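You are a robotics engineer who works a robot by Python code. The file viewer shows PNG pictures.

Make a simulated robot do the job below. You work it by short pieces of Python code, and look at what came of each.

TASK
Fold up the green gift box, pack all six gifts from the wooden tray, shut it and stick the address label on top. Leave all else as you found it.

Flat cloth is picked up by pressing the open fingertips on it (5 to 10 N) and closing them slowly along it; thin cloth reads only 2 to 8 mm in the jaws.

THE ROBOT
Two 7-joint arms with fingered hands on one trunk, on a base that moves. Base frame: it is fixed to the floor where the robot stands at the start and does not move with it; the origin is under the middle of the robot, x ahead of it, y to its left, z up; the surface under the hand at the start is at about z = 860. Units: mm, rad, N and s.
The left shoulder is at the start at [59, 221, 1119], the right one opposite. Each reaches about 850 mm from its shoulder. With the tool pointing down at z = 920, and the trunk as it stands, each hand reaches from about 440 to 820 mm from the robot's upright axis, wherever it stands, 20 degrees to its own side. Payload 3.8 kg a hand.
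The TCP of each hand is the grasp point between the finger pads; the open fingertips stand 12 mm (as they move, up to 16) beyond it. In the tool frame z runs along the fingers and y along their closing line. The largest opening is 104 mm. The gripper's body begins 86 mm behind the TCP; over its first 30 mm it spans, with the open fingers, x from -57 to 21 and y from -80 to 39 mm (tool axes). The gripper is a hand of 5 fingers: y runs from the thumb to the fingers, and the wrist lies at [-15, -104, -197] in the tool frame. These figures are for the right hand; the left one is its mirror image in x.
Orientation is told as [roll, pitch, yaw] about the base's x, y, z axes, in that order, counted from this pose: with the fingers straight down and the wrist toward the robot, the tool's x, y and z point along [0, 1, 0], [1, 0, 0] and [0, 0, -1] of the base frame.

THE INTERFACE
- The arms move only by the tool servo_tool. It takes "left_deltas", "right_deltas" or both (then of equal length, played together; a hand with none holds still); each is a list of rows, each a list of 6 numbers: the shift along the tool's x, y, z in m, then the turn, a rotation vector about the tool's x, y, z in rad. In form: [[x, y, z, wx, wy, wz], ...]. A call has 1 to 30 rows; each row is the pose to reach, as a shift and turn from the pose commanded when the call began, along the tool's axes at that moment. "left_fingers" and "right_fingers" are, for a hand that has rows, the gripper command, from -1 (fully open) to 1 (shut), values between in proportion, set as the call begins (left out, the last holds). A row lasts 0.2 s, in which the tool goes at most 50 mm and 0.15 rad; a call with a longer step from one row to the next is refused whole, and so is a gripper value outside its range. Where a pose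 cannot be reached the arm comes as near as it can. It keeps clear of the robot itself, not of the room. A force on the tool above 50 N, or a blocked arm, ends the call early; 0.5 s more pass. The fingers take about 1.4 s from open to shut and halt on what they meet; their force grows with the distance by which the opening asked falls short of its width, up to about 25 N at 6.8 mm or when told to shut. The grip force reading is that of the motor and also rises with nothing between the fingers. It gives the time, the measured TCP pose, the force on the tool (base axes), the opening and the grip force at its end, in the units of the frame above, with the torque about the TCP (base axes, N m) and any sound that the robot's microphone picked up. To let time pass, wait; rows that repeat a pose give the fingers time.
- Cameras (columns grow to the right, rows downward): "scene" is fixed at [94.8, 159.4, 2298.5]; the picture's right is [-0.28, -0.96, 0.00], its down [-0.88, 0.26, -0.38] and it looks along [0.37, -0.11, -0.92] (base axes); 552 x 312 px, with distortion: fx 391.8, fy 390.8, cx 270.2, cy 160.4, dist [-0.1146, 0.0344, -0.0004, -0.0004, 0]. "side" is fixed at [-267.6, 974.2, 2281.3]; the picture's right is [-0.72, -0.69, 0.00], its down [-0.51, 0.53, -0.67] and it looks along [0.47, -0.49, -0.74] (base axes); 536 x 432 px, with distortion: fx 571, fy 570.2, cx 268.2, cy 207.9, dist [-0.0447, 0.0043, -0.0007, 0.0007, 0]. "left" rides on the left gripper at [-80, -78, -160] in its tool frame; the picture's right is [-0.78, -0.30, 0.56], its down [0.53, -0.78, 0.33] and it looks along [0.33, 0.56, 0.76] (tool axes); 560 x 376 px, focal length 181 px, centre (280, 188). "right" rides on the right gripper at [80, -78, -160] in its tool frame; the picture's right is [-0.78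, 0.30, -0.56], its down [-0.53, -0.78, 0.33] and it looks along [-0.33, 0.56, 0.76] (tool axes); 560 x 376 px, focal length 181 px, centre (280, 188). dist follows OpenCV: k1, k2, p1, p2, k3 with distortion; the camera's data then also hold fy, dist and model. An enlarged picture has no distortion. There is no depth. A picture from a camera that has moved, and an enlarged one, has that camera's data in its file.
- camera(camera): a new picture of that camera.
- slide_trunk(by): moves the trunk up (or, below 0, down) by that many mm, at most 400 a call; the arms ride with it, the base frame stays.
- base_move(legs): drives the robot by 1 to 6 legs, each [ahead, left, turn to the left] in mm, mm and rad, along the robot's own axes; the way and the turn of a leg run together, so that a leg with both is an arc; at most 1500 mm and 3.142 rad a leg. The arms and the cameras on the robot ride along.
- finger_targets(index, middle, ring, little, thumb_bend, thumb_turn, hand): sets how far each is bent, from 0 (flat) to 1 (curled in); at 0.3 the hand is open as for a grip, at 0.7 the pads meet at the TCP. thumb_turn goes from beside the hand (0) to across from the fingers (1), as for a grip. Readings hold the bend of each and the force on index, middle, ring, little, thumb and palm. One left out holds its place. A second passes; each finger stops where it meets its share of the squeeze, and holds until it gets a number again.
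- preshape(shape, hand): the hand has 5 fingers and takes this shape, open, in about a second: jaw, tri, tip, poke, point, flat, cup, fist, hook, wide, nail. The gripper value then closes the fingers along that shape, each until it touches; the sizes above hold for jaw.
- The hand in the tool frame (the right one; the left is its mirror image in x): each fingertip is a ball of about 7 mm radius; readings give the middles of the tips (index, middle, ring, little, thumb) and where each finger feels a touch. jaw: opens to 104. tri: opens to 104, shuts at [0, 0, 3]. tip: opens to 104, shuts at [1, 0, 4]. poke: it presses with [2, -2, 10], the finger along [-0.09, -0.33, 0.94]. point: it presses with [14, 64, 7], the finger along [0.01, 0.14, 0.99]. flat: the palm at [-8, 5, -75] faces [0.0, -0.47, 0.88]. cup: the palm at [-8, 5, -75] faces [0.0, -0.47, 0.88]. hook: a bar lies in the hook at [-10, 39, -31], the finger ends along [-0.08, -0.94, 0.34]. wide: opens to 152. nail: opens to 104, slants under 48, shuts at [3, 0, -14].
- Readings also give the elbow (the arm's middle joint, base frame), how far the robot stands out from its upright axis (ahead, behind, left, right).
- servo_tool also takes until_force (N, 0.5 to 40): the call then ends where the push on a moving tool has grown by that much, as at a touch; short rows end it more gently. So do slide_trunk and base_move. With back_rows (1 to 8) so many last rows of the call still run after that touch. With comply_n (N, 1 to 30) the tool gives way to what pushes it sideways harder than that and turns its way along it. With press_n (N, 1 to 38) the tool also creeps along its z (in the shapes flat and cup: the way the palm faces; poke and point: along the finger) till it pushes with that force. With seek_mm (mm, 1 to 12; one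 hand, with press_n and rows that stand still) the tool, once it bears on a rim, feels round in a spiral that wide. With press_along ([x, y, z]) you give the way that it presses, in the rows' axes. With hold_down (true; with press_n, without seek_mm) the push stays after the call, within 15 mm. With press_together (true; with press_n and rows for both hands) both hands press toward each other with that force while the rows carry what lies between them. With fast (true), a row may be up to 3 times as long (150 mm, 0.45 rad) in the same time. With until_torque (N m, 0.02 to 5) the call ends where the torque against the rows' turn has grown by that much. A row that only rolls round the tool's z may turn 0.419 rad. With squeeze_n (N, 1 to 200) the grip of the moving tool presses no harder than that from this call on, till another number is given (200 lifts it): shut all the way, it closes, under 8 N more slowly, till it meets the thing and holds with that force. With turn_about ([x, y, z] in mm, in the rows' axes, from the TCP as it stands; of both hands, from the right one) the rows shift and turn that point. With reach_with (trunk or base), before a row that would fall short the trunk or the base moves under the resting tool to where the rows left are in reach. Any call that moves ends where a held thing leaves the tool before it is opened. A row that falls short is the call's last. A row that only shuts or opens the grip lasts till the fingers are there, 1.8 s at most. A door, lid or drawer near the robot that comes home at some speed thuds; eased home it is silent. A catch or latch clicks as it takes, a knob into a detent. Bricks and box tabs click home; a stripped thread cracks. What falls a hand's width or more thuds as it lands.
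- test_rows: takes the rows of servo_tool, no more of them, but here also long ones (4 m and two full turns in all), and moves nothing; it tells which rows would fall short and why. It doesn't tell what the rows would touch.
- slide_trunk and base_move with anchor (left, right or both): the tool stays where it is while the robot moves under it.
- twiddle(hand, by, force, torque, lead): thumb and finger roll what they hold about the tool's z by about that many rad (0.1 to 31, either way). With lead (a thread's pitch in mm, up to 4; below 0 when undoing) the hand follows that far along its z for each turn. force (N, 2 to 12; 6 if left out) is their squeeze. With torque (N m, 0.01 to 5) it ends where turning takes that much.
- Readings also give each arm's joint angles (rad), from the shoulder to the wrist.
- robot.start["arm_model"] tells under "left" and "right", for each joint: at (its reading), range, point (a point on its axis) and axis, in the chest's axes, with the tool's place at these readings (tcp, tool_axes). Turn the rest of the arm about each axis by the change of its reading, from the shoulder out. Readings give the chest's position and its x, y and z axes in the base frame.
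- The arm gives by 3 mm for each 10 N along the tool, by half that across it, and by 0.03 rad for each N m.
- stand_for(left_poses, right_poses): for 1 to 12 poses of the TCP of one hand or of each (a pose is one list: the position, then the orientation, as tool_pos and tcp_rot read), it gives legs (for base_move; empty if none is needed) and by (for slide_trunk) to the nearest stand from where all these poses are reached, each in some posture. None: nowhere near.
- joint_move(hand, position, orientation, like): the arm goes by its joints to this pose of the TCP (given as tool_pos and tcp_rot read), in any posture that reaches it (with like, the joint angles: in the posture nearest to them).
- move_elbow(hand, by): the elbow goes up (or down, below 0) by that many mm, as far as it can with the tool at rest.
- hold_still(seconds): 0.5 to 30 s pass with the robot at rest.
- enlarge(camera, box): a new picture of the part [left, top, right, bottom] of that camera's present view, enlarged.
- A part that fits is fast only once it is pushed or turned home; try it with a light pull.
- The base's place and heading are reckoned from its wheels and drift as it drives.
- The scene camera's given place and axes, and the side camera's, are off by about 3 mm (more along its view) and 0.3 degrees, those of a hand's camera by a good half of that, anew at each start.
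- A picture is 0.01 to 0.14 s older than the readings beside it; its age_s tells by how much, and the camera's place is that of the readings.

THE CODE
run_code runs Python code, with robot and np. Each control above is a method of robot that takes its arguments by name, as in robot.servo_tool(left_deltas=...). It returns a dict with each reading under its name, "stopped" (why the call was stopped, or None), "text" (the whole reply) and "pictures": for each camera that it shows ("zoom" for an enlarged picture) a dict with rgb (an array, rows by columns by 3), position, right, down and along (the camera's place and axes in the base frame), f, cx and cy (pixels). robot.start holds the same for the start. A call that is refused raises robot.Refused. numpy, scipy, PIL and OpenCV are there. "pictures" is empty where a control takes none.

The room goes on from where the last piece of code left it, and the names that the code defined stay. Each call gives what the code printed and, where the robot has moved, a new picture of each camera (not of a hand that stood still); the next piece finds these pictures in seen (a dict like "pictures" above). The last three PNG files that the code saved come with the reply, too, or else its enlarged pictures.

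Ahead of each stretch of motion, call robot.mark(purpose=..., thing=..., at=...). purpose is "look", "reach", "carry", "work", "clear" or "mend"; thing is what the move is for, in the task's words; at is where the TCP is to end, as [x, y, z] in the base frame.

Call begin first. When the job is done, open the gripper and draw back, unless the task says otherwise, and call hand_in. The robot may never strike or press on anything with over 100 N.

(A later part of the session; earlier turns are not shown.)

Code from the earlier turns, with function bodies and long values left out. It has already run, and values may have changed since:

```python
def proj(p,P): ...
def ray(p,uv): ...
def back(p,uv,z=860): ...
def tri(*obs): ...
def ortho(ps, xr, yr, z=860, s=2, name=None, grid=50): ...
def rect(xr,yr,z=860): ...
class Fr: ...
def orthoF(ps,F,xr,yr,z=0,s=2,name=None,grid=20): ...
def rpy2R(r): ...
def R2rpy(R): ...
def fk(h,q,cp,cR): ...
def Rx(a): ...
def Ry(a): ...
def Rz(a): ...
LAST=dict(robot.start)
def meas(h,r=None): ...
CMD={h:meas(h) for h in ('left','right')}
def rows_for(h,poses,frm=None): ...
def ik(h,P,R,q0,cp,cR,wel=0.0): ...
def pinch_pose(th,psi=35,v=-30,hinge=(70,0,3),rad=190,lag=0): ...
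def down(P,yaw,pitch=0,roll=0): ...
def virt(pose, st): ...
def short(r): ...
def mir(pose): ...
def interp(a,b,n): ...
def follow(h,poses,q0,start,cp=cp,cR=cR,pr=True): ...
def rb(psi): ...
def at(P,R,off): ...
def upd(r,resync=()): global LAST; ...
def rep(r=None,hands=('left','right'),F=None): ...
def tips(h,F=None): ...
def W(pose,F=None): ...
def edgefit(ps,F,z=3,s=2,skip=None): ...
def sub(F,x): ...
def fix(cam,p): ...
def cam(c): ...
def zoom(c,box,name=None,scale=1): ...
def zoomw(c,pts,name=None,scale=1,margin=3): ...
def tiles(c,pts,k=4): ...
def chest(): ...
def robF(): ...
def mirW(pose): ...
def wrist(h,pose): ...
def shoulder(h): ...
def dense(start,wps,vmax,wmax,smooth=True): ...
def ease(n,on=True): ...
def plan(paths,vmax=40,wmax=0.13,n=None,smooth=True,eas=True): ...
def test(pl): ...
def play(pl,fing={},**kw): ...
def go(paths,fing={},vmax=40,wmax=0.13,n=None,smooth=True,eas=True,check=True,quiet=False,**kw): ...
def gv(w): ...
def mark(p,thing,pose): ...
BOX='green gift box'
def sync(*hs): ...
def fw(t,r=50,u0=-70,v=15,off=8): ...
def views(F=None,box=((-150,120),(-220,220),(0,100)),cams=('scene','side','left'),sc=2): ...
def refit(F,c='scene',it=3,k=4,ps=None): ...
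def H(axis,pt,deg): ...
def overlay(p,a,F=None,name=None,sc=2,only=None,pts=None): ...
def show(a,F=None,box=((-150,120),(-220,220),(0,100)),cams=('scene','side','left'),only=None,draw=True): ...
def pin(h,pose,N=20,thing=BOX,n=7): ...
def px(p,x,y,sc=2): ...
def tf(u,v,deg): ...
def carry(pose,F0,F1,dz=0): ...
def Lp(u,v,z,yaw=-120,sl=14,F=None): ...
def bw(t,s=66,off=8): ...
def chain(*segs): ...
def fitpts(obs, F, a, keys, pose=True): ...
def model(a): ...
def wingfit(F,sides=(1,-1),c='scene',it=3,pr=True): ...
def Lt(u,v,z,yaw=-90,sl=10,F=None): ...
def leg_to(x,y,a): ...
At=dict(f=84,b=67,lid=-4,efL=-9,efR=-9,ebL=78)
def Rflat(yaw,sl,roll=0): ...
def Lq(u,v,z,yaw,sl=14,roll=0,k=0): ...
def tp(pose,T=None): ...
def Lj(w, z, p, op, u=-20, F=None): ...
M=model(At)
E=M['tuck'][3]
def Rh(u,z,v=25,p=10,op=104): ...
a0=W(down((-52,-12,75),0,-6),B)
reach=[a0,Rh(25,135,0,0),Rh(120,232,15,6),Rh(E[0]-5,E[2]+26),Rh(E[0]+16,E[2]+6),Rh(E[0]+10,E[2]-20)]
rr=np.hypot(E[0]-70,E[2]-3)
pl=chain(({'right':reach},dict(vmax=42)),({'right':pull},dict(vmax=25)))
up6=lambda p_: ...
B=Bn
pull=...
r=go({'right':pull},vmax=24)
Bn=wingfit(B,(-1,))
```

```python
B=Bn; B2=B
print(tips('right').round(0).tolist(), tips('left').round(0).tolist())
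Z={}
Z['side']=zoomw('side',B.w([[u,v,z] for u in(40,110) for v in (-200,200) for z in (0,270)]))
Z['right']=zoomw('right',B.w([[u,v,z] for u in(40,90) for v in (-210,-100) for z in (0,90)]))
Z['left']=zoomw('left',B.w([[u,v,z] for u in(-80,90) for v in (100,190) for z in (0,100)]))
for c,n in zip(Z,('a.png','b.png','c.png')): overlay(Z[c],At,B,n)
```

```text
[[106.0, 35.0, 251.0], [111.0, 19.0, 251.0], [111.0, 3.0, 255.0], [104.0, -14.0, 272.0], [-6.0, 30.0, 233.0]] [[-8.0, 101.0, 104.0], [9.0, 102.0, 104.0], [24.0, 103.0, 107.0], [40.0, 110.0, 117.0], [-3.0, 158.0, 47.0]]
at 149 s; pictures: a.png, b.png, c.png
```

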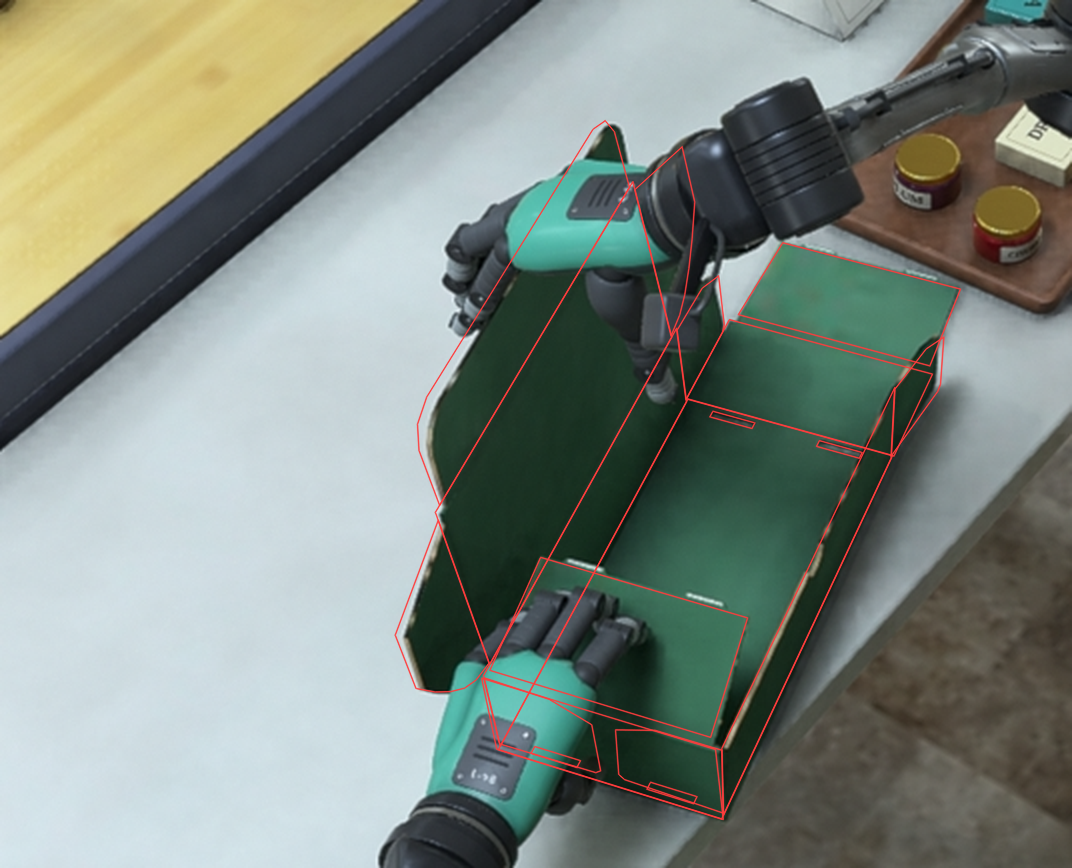

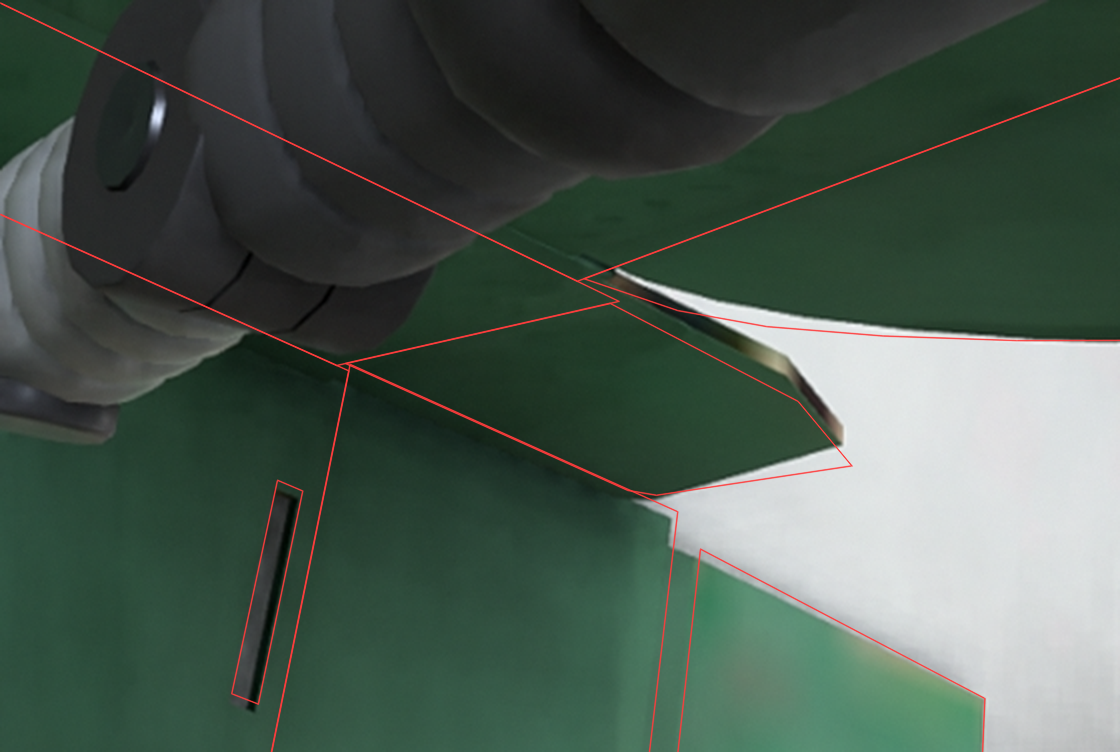

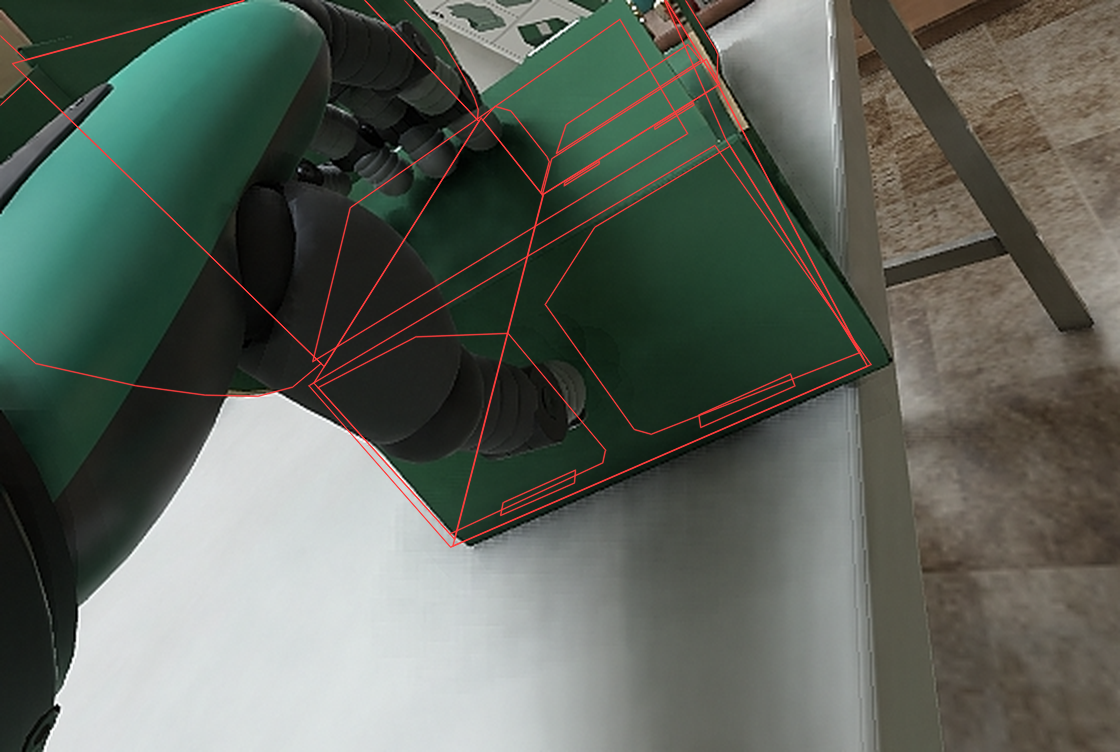

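```python
B=sub(B,(-2,0,0)); B2=B
sync('left'); u0=B.l(CMD['left'][0])[0]; print(u0)
a=[Lj(-49,86,35,52,u0),Lj(-52,66,23,50,u0)]
mark('work',BOX,a[-1])
r=go({'left':a},{'left':gv(50)},vmax=14,squeeze_n=14); rep(r,('right',)); print(tips('left').round(0).tolist())
Bn=wingfit(B,(-1,))
At.update(f=86,ebL=90,b=85,lid=0,tuck=0,sL=57,iL=55)
S=show(At,Bn,box=((-100,110),(40,200),(0,140)),cams=('scene','side','right'))
```

```text
-0.6050540698306051
t=149.9 stopped=None | left joints allow a turn about the tool's z of: [2.269, -3.665]
  left box [ -1.7 120.9  57.8] err [-1.1  0.7  0.4] 0.6 F [0.1 0.3 2.3] w 48.7 ff [2.1, 0.9, 0.0, 0.1, 2.3, 0.0] q [ 1.    0.64 -0.7   1.6   1.83 -1.29 -0.99]
t=149.9 stopped=None | left joints allow a turn about the tool's z of: [2.269, -3.665]
  right box [ 53.8  28.9 243.6] err [ 0.7 -0.6 -1. ] 0.3 F [ 0.2  0.8 -0.4] w 102.7 ff [0.0, 0.1, 0.0, 0.1, 0.1, 0.0] q [ 1.72  0.46 -1.09  1.79  0.85 -1.76  1.1 ]
[[-7.0, 91.0, 66.0], [9.0, 89.0, 67.0], [25.0, 94.0, 68.0], [41.0, 98.0, 81.0], [-2.0, 147.0, 43.0]]
wingfit [ -2.8 -10.    0. ] 16.7 35 0.26
at 150 s; pictures: scene, left, side, a.png, b.png, c.png
```

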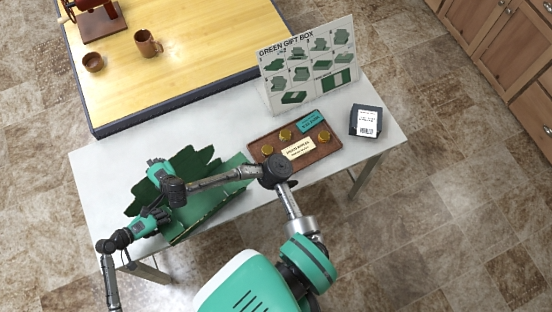

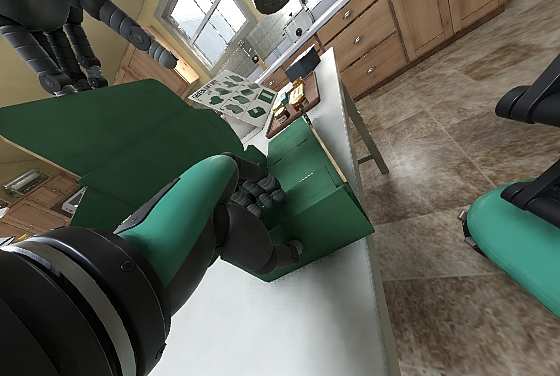

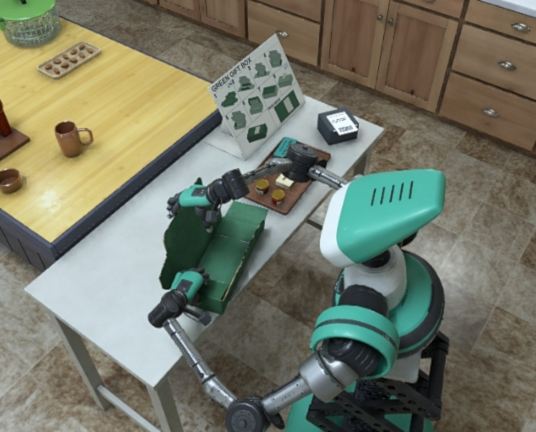

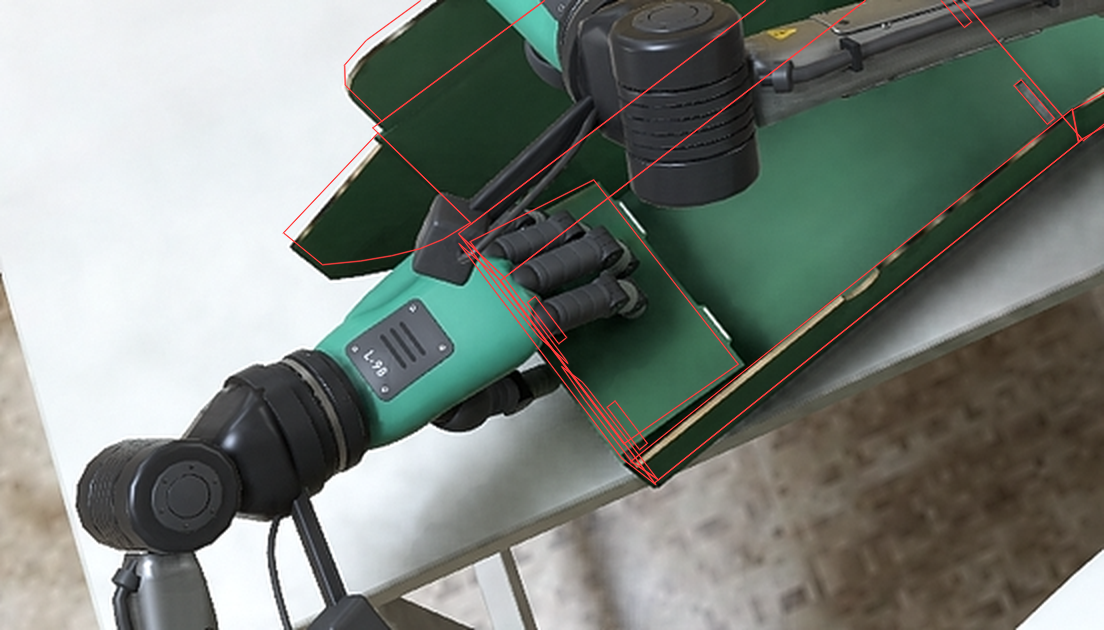

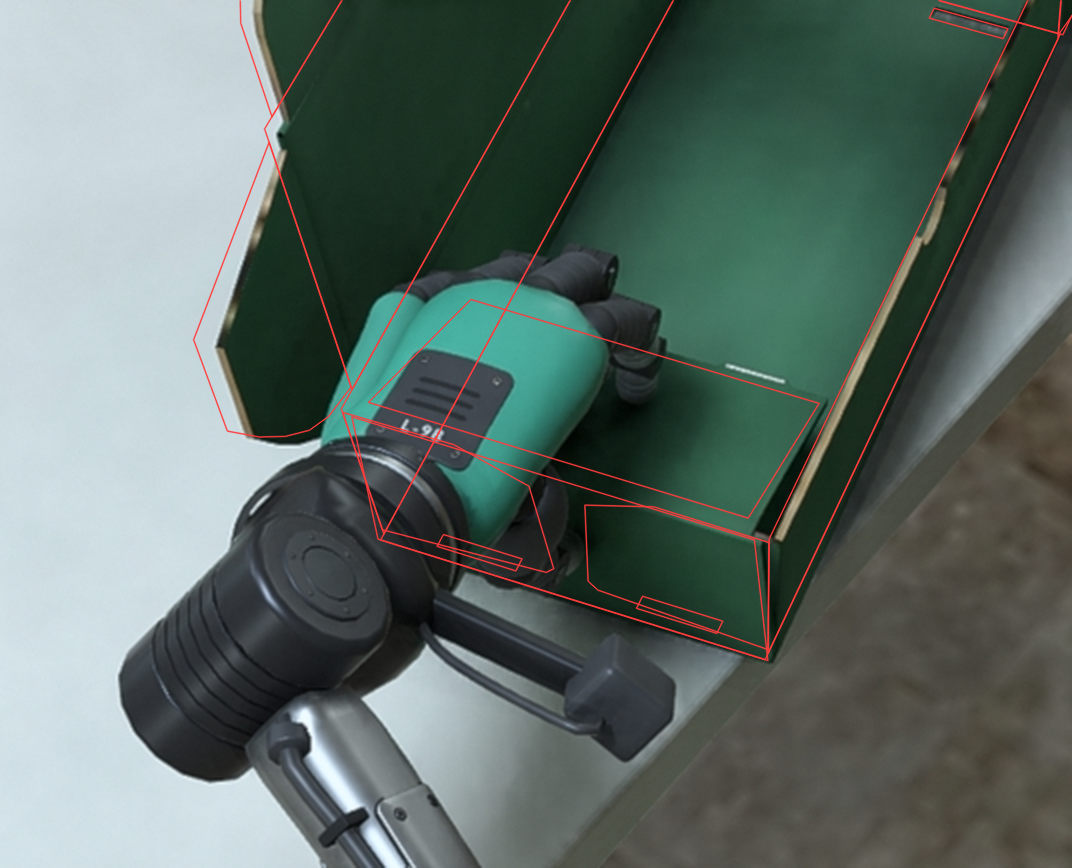

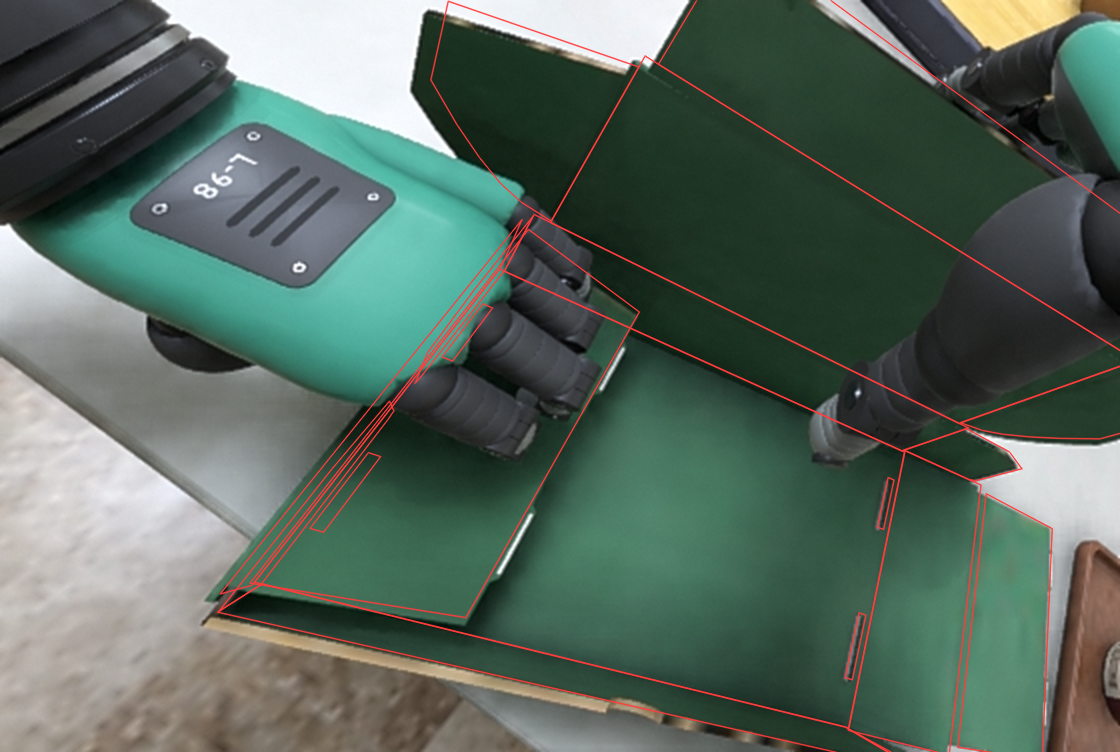

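```python
a=[Lj(-37,42,7,30,u0)]
mark('work',BOX,a[-1])
r=go({'left':a},{'left':gv(30)},vmax=14); rep(r,('right',)); print(tips('left').round(0).tolist())
At.update(sL=76,iL=74)
S=show(At,B,box=((-100,110),(60,200),(0,100)),cams=('scene','left','right'))
```

```text
t=151.2 stopped=None | left joints allow a turn about the tool's z of: [2.269, -2.793]
  left box [ -2.  126.8  43.8] err [-1.3  0.4  0.1] 0.3 F [ 0.1 -0.9  2.3] w 35.2 ff [2.2, 0.4, 0.0, 0.0, 0.9, 0.0] q [ 1.13  0.62 -0.83  1.6   1.65 -1.39 -0.84]
t=151.2 stopped=None | left joints allow a turn about the tool's z of: [2.269, -2.793]
  right box [ 53.9  28.5 243.6] err [ 0.8 -1.  -1. ] 0.3 F [-0.2  1.1  0. ] w 102.7 ff [0.0, 0.1, 0.0, 0.0, 0.0, 0.1] q [ 1.72  0.46 -1.09  1.79  0.85 -1.76  1.1 ]
[[-8.0, 103.0, 43.0], [9.0, 102.0, 44.0], [25.0, 103.0, 46.0], [41.0, 105.0, 58.0], [-3.0, 149.0, 40.0]]
at 152 s; pictures: scene, left, side, a.png, b.png, c.png
```

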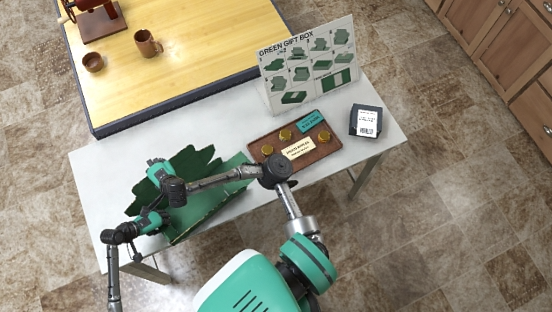

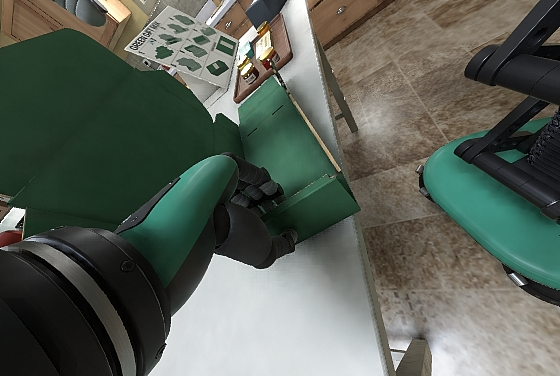

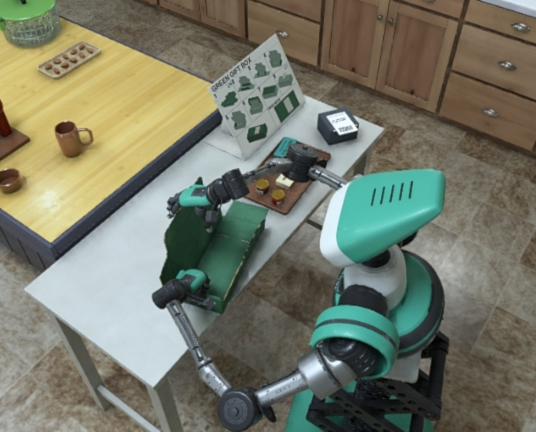

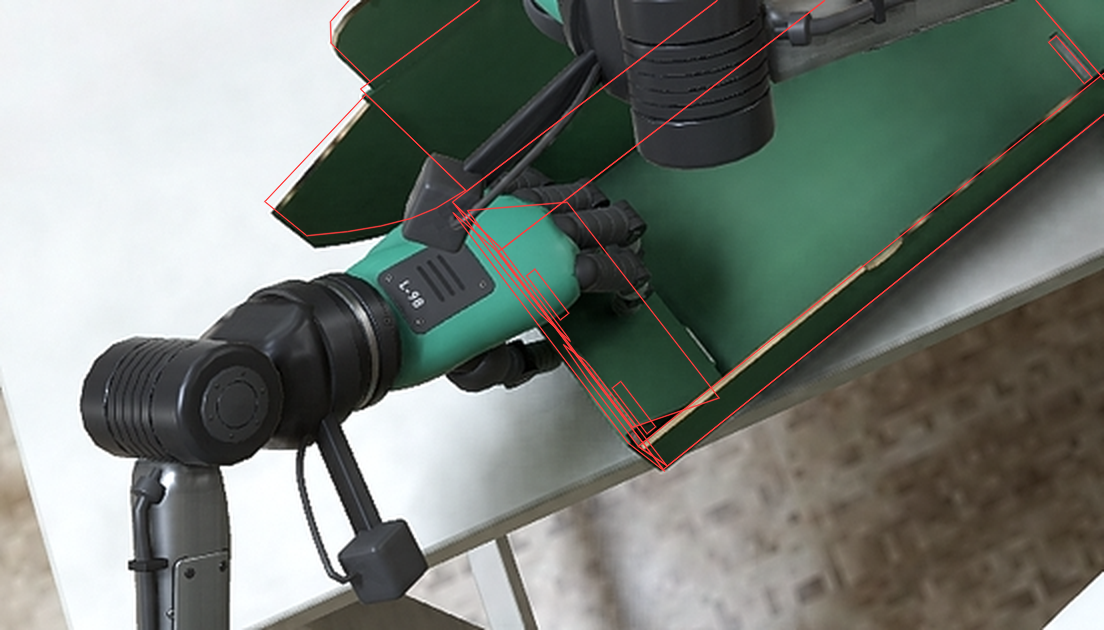

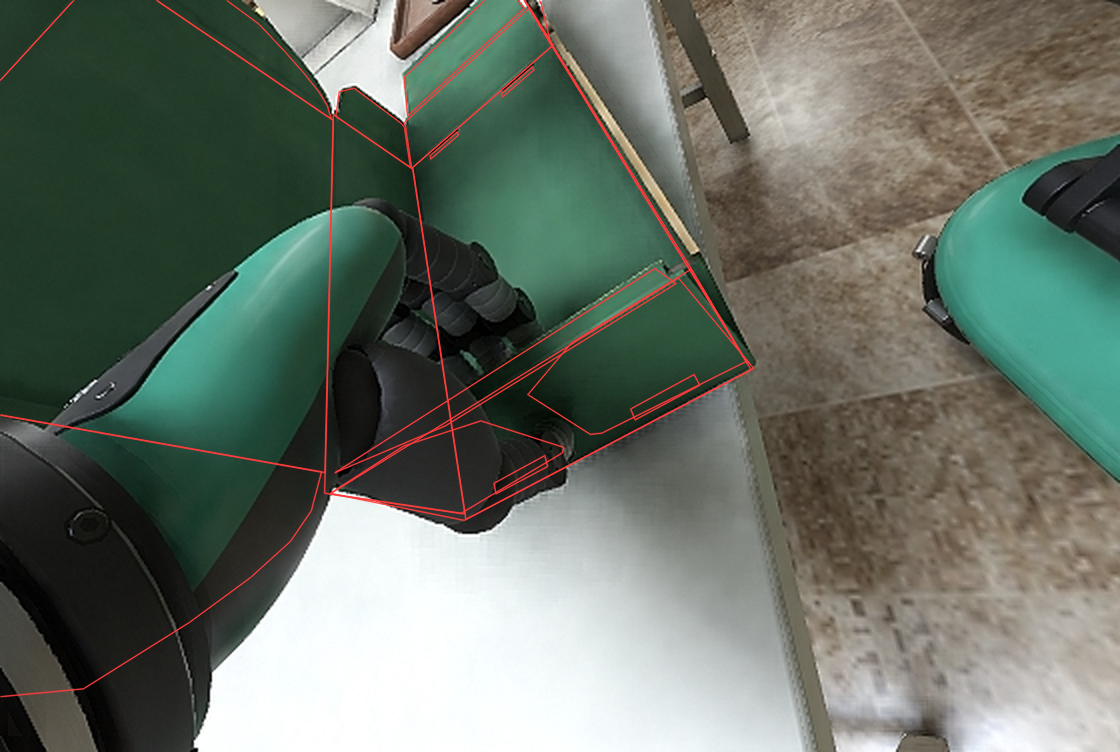

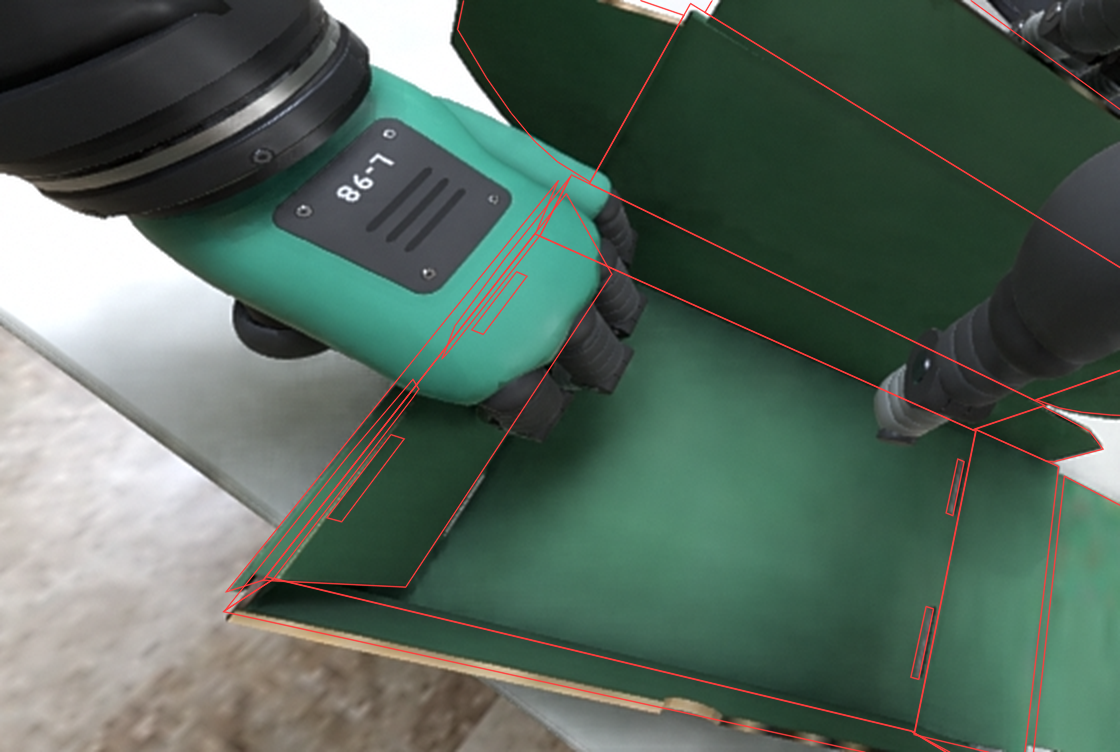

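```python
a=[Lj(-14,29,0,7,u0)]
mark('work',BOX,a[-1])
pl=plan({'left':a},vmax=10,n=3); pl['left']+=[pl['left'][-1]]*2
r=play(pl,{'left':1},squeeze_n=16); rep(r); print(tips('left').round(0).tolist())
At.update(sL=90,iL=90,f=84)
S=show(At,B,box=((-100,110),(90,180),(0,90)),cams=('scene','left','right'))
```

```text
t=153.3 stopped=None | left joints allow a turn about the tool's z of: [2.269, -2.618]
  left box [ -2.7 134.3  40. ] err [-2.1 -3.2  6.5] 0.4 F [-0.8 -2.  11.6] w 22.1 ff [10.3, 5.0, 0.0, 0.0, 10.8, 0.0] q [ 1.18  0.61 -0.88  1.61  1.58 -1.44 -0.8 ]
  right box [ 54.4  28.2 244.4] err [ 1.3 -1.3 -0.2] 0.2 F [ 0.5 -0.1  0.8] w 102.7 ff [0.1, 0.1, 0.0, 0.1, 0.0, 0.0] q [ 1.72  0.46 -1.09  1.79  0.85 -1.76  1.1 ]
[[-9.0, 118.0, 36.0], [9.0, 118.0, 38.0], [24.0, 116.0, 41.0], [40.0, 120.0, 52.0], [-4.0, 148.0, 39.0]]
at 153 s; pictures: scene, left, side, a.png, b.png, c.png
```

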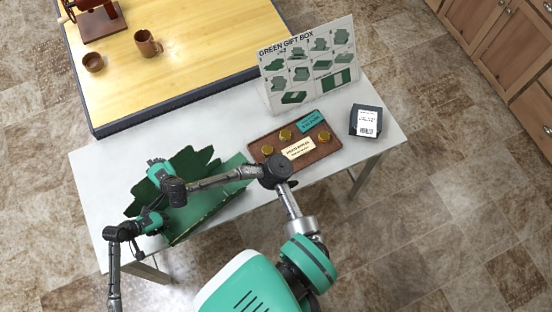

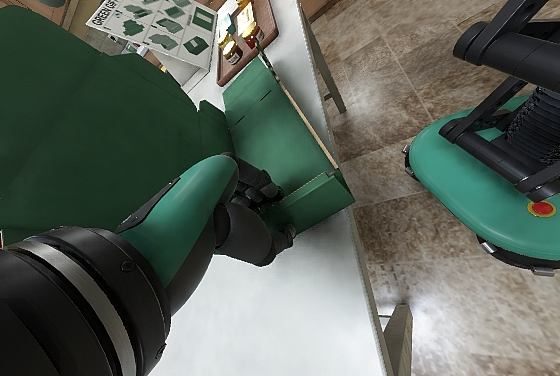

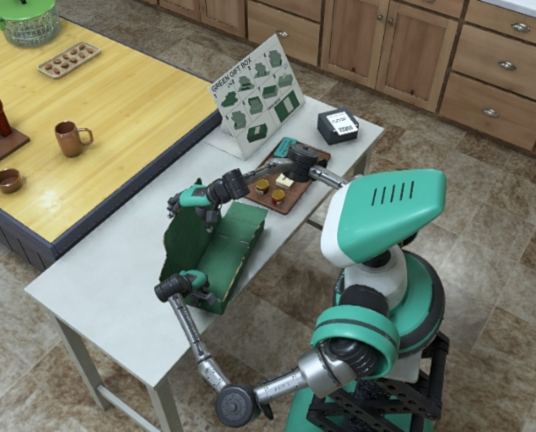

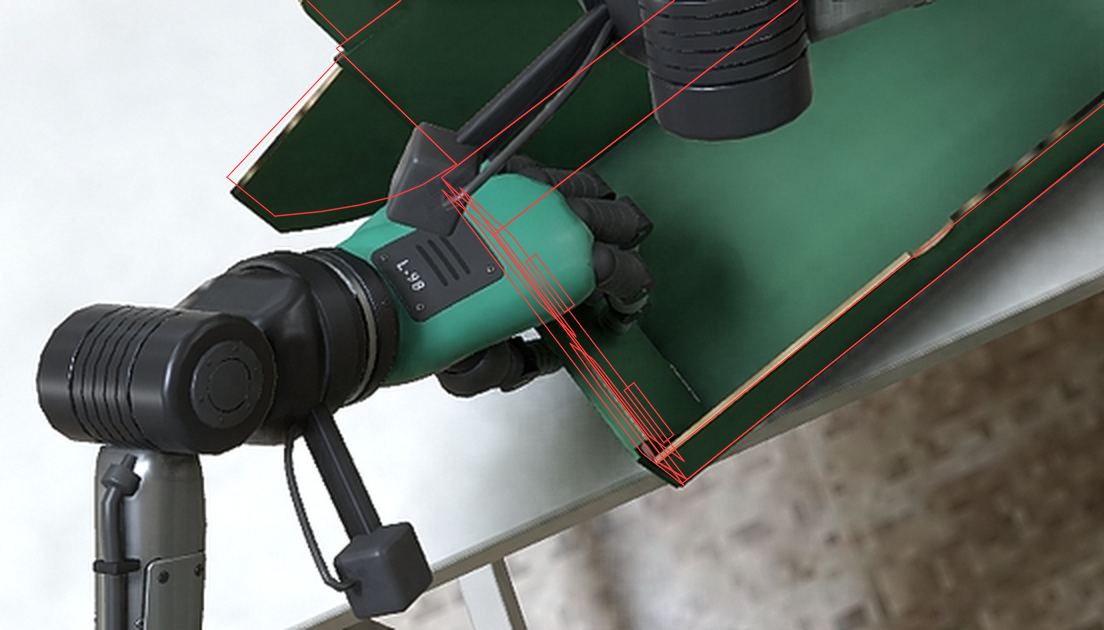

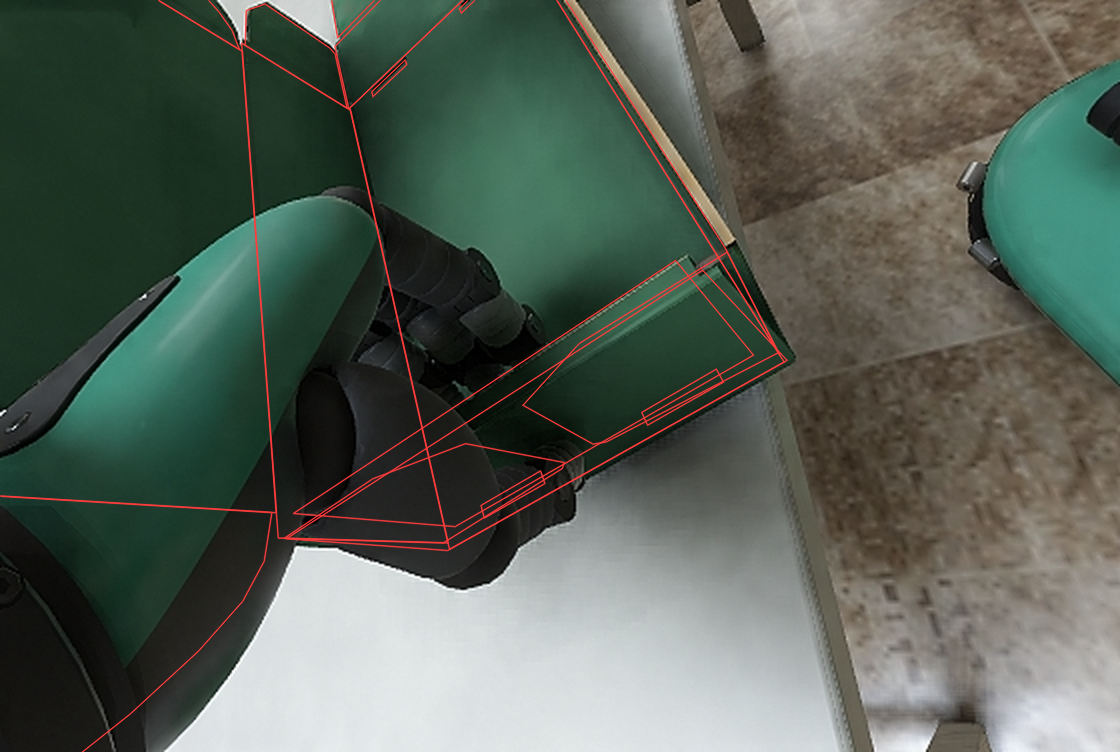

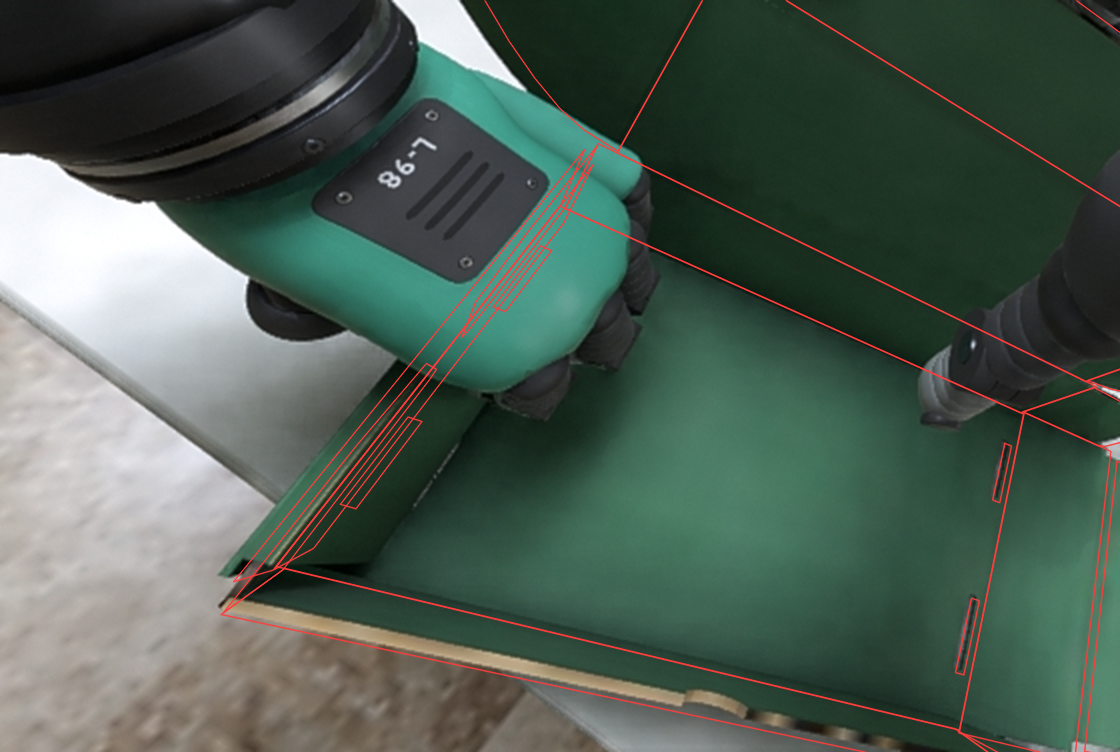

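```python
P,R=CMD['left']; tgt=(P+B.R@np.array([-1,-1,8.0]),R)
mark('work',BOX,tgt)
pl=plan({'left':[tgt]},vmax=5,n=2); pl['left']+=[pl['left'][-1]]*3
r=play(pl,{'left':1},squeeze_n=25); rep(r); print(tips('left').round(0).tolist()); print(LAST['left_grip_force'])
S=show(At,B,box=((-100,110),(90,180),(0,90)),cams=('scene','left','right'))
```

```text
t=155.5 stopped=None | left joints allow a turn about the tool's z of: [2.269, -2.793]
  left box [ -3.1 136.1  42.7] err [-1.5 -0.4  1.2] 0.5 F [-0.3  0.3 -0.7] w 11.2 ff [11.7, 4.8, 1.1, 1.0, 18.6, 0.1] q [ 1.19  0.61 -0.88  1.61  1.58 -1.46 -0.78]
  right box [ 54.7  28.9 242.5] err [ 1.6 -0.6 -2.1] 0.3 F [0.4 0.  0.4] w 101.8 ff [0.0, 0.0, 0.0, 0.0, 0.0, 0.0] q [ 1.72  0.46 -1.09  1.79  0.85 -1.76  1.1 ]
[[-8.0, 124.0, 40.0], [7.0, 124.0, 39.0], [24.0, 125.0, 44.0], [40.0, 126.0, 54.0], [-5.0, 145.0, 41.0]]
24.8
at 155 s; pictures: scene, left, side, a.png, b.png, c.png
```

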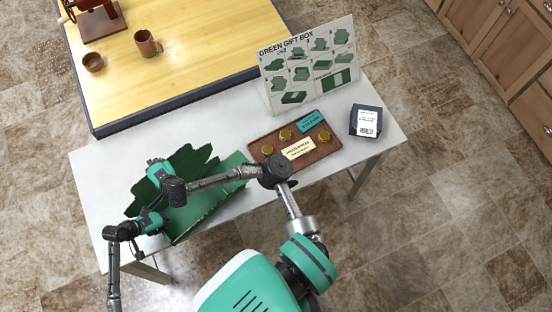

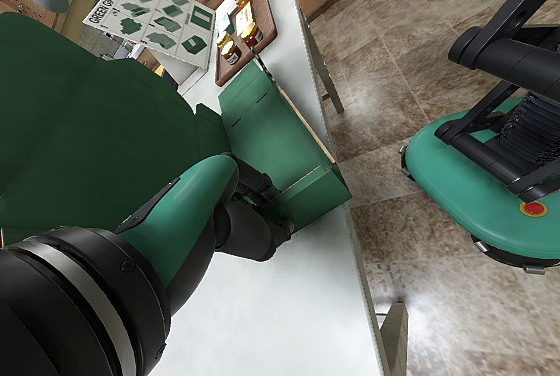

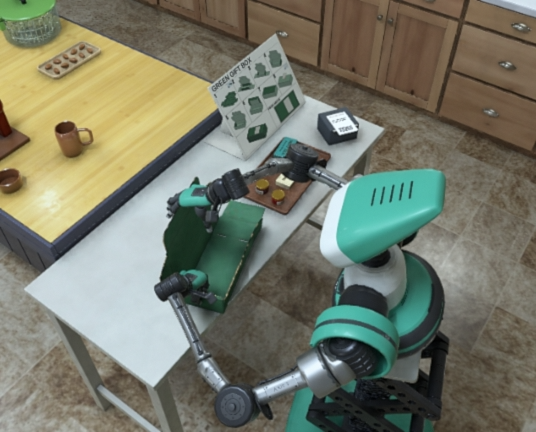

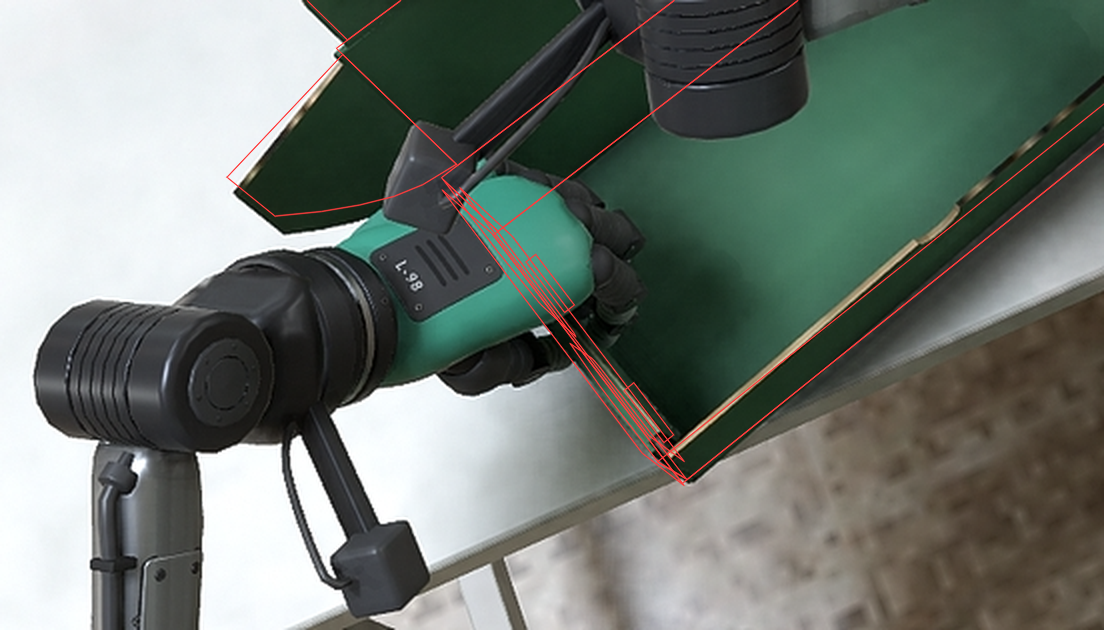

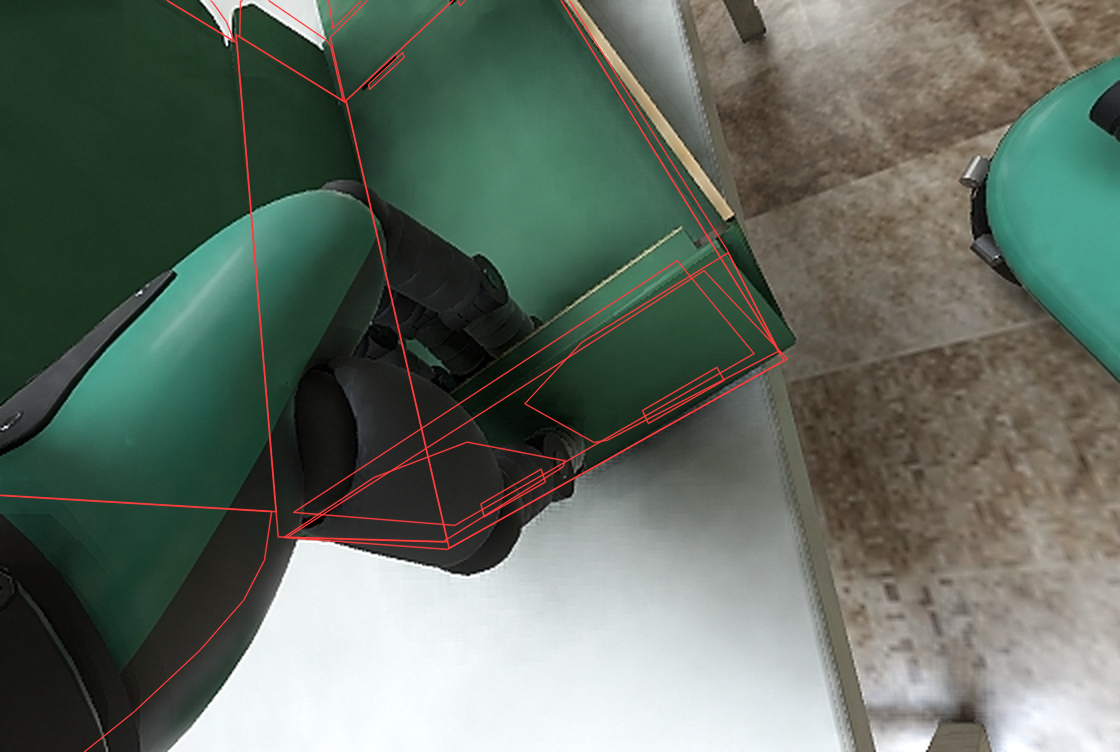

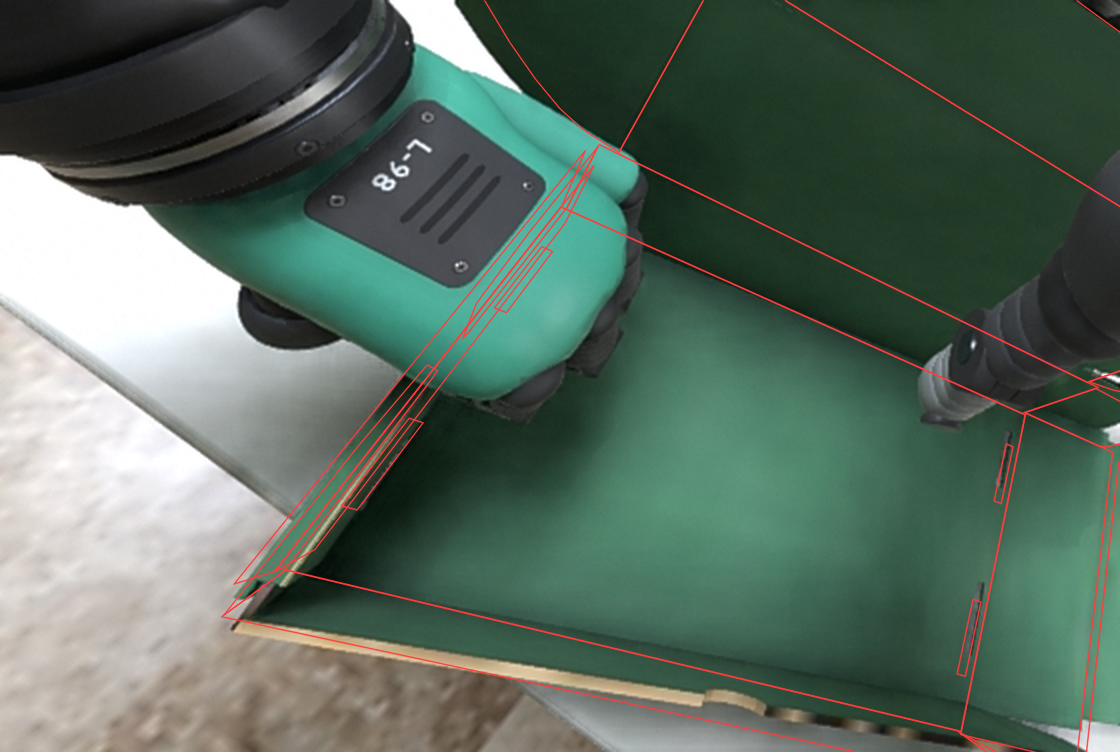

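```python
P,R=CMD['left']
mark('work',BOX,(P-[0,0,6],R))
r=upd(robot.servo_tool(left_deltas=[[0,0,0,0,0,0]]*8,press_n=18)); sync('left'); rep(r); print(tips('left').round(0).tolist()); print(r['text'][-300:])
S=show(At,B,box=((-100,110),(90,180),(0,90)),cams=('scene','left','right'))
```

```text
t=157.5 stopped=None | left joints allow a turn about the tool's z of: [2.269, -2.793]
  left box [ -3.6 136.8  38.8] err [0. 0. 0.] 0.0 F [-0.7  2.5 18.2] w 10.5 ff [12.3, 6.0, 1.5, 1.4, 24.1, 0.0] q [ 1.18  0.61 -0.87  1.61  1.57 -1.45 -0.8 ]
  right box [ 52.7  27.6 245.3] err [-0.4 -1.9  0.7] 0.2 F [ 0.8 -0.7 -0.2] w 103.4 ff [0.5, 0.0, 0.0, 0.0, 0.0, 0.0] q [ 1.72  0.46 -1.09  1.79  0.85 -1.76  1.1 ]
[[-8.0, 126.0, 36.0], [7.0, 126.0, 37.0], [23.0, 126.0, 41.0], [39.0, 127.0, 52.0], [-6.0, 145.0, 37.0]]
n about the tool's z of: [2.269, -2.793]
trunk travel left (down, up): [-200.0, 256.0]
robot x, y, heading: [74.0, 161.5, 0.467]
stands out: [635.0, 370.0, 450.0, 400.0]
chest position: [90.6, 172.8, 1128.2]
chest axes: [[0.881, 0.4422, -0.1683], [-0.4487, 0.8937, -0.0002], [0.1503, 0.0757, 0.9857]]
at 158 s; pictures: scene, left, side, a.png, b.png, c.png
```

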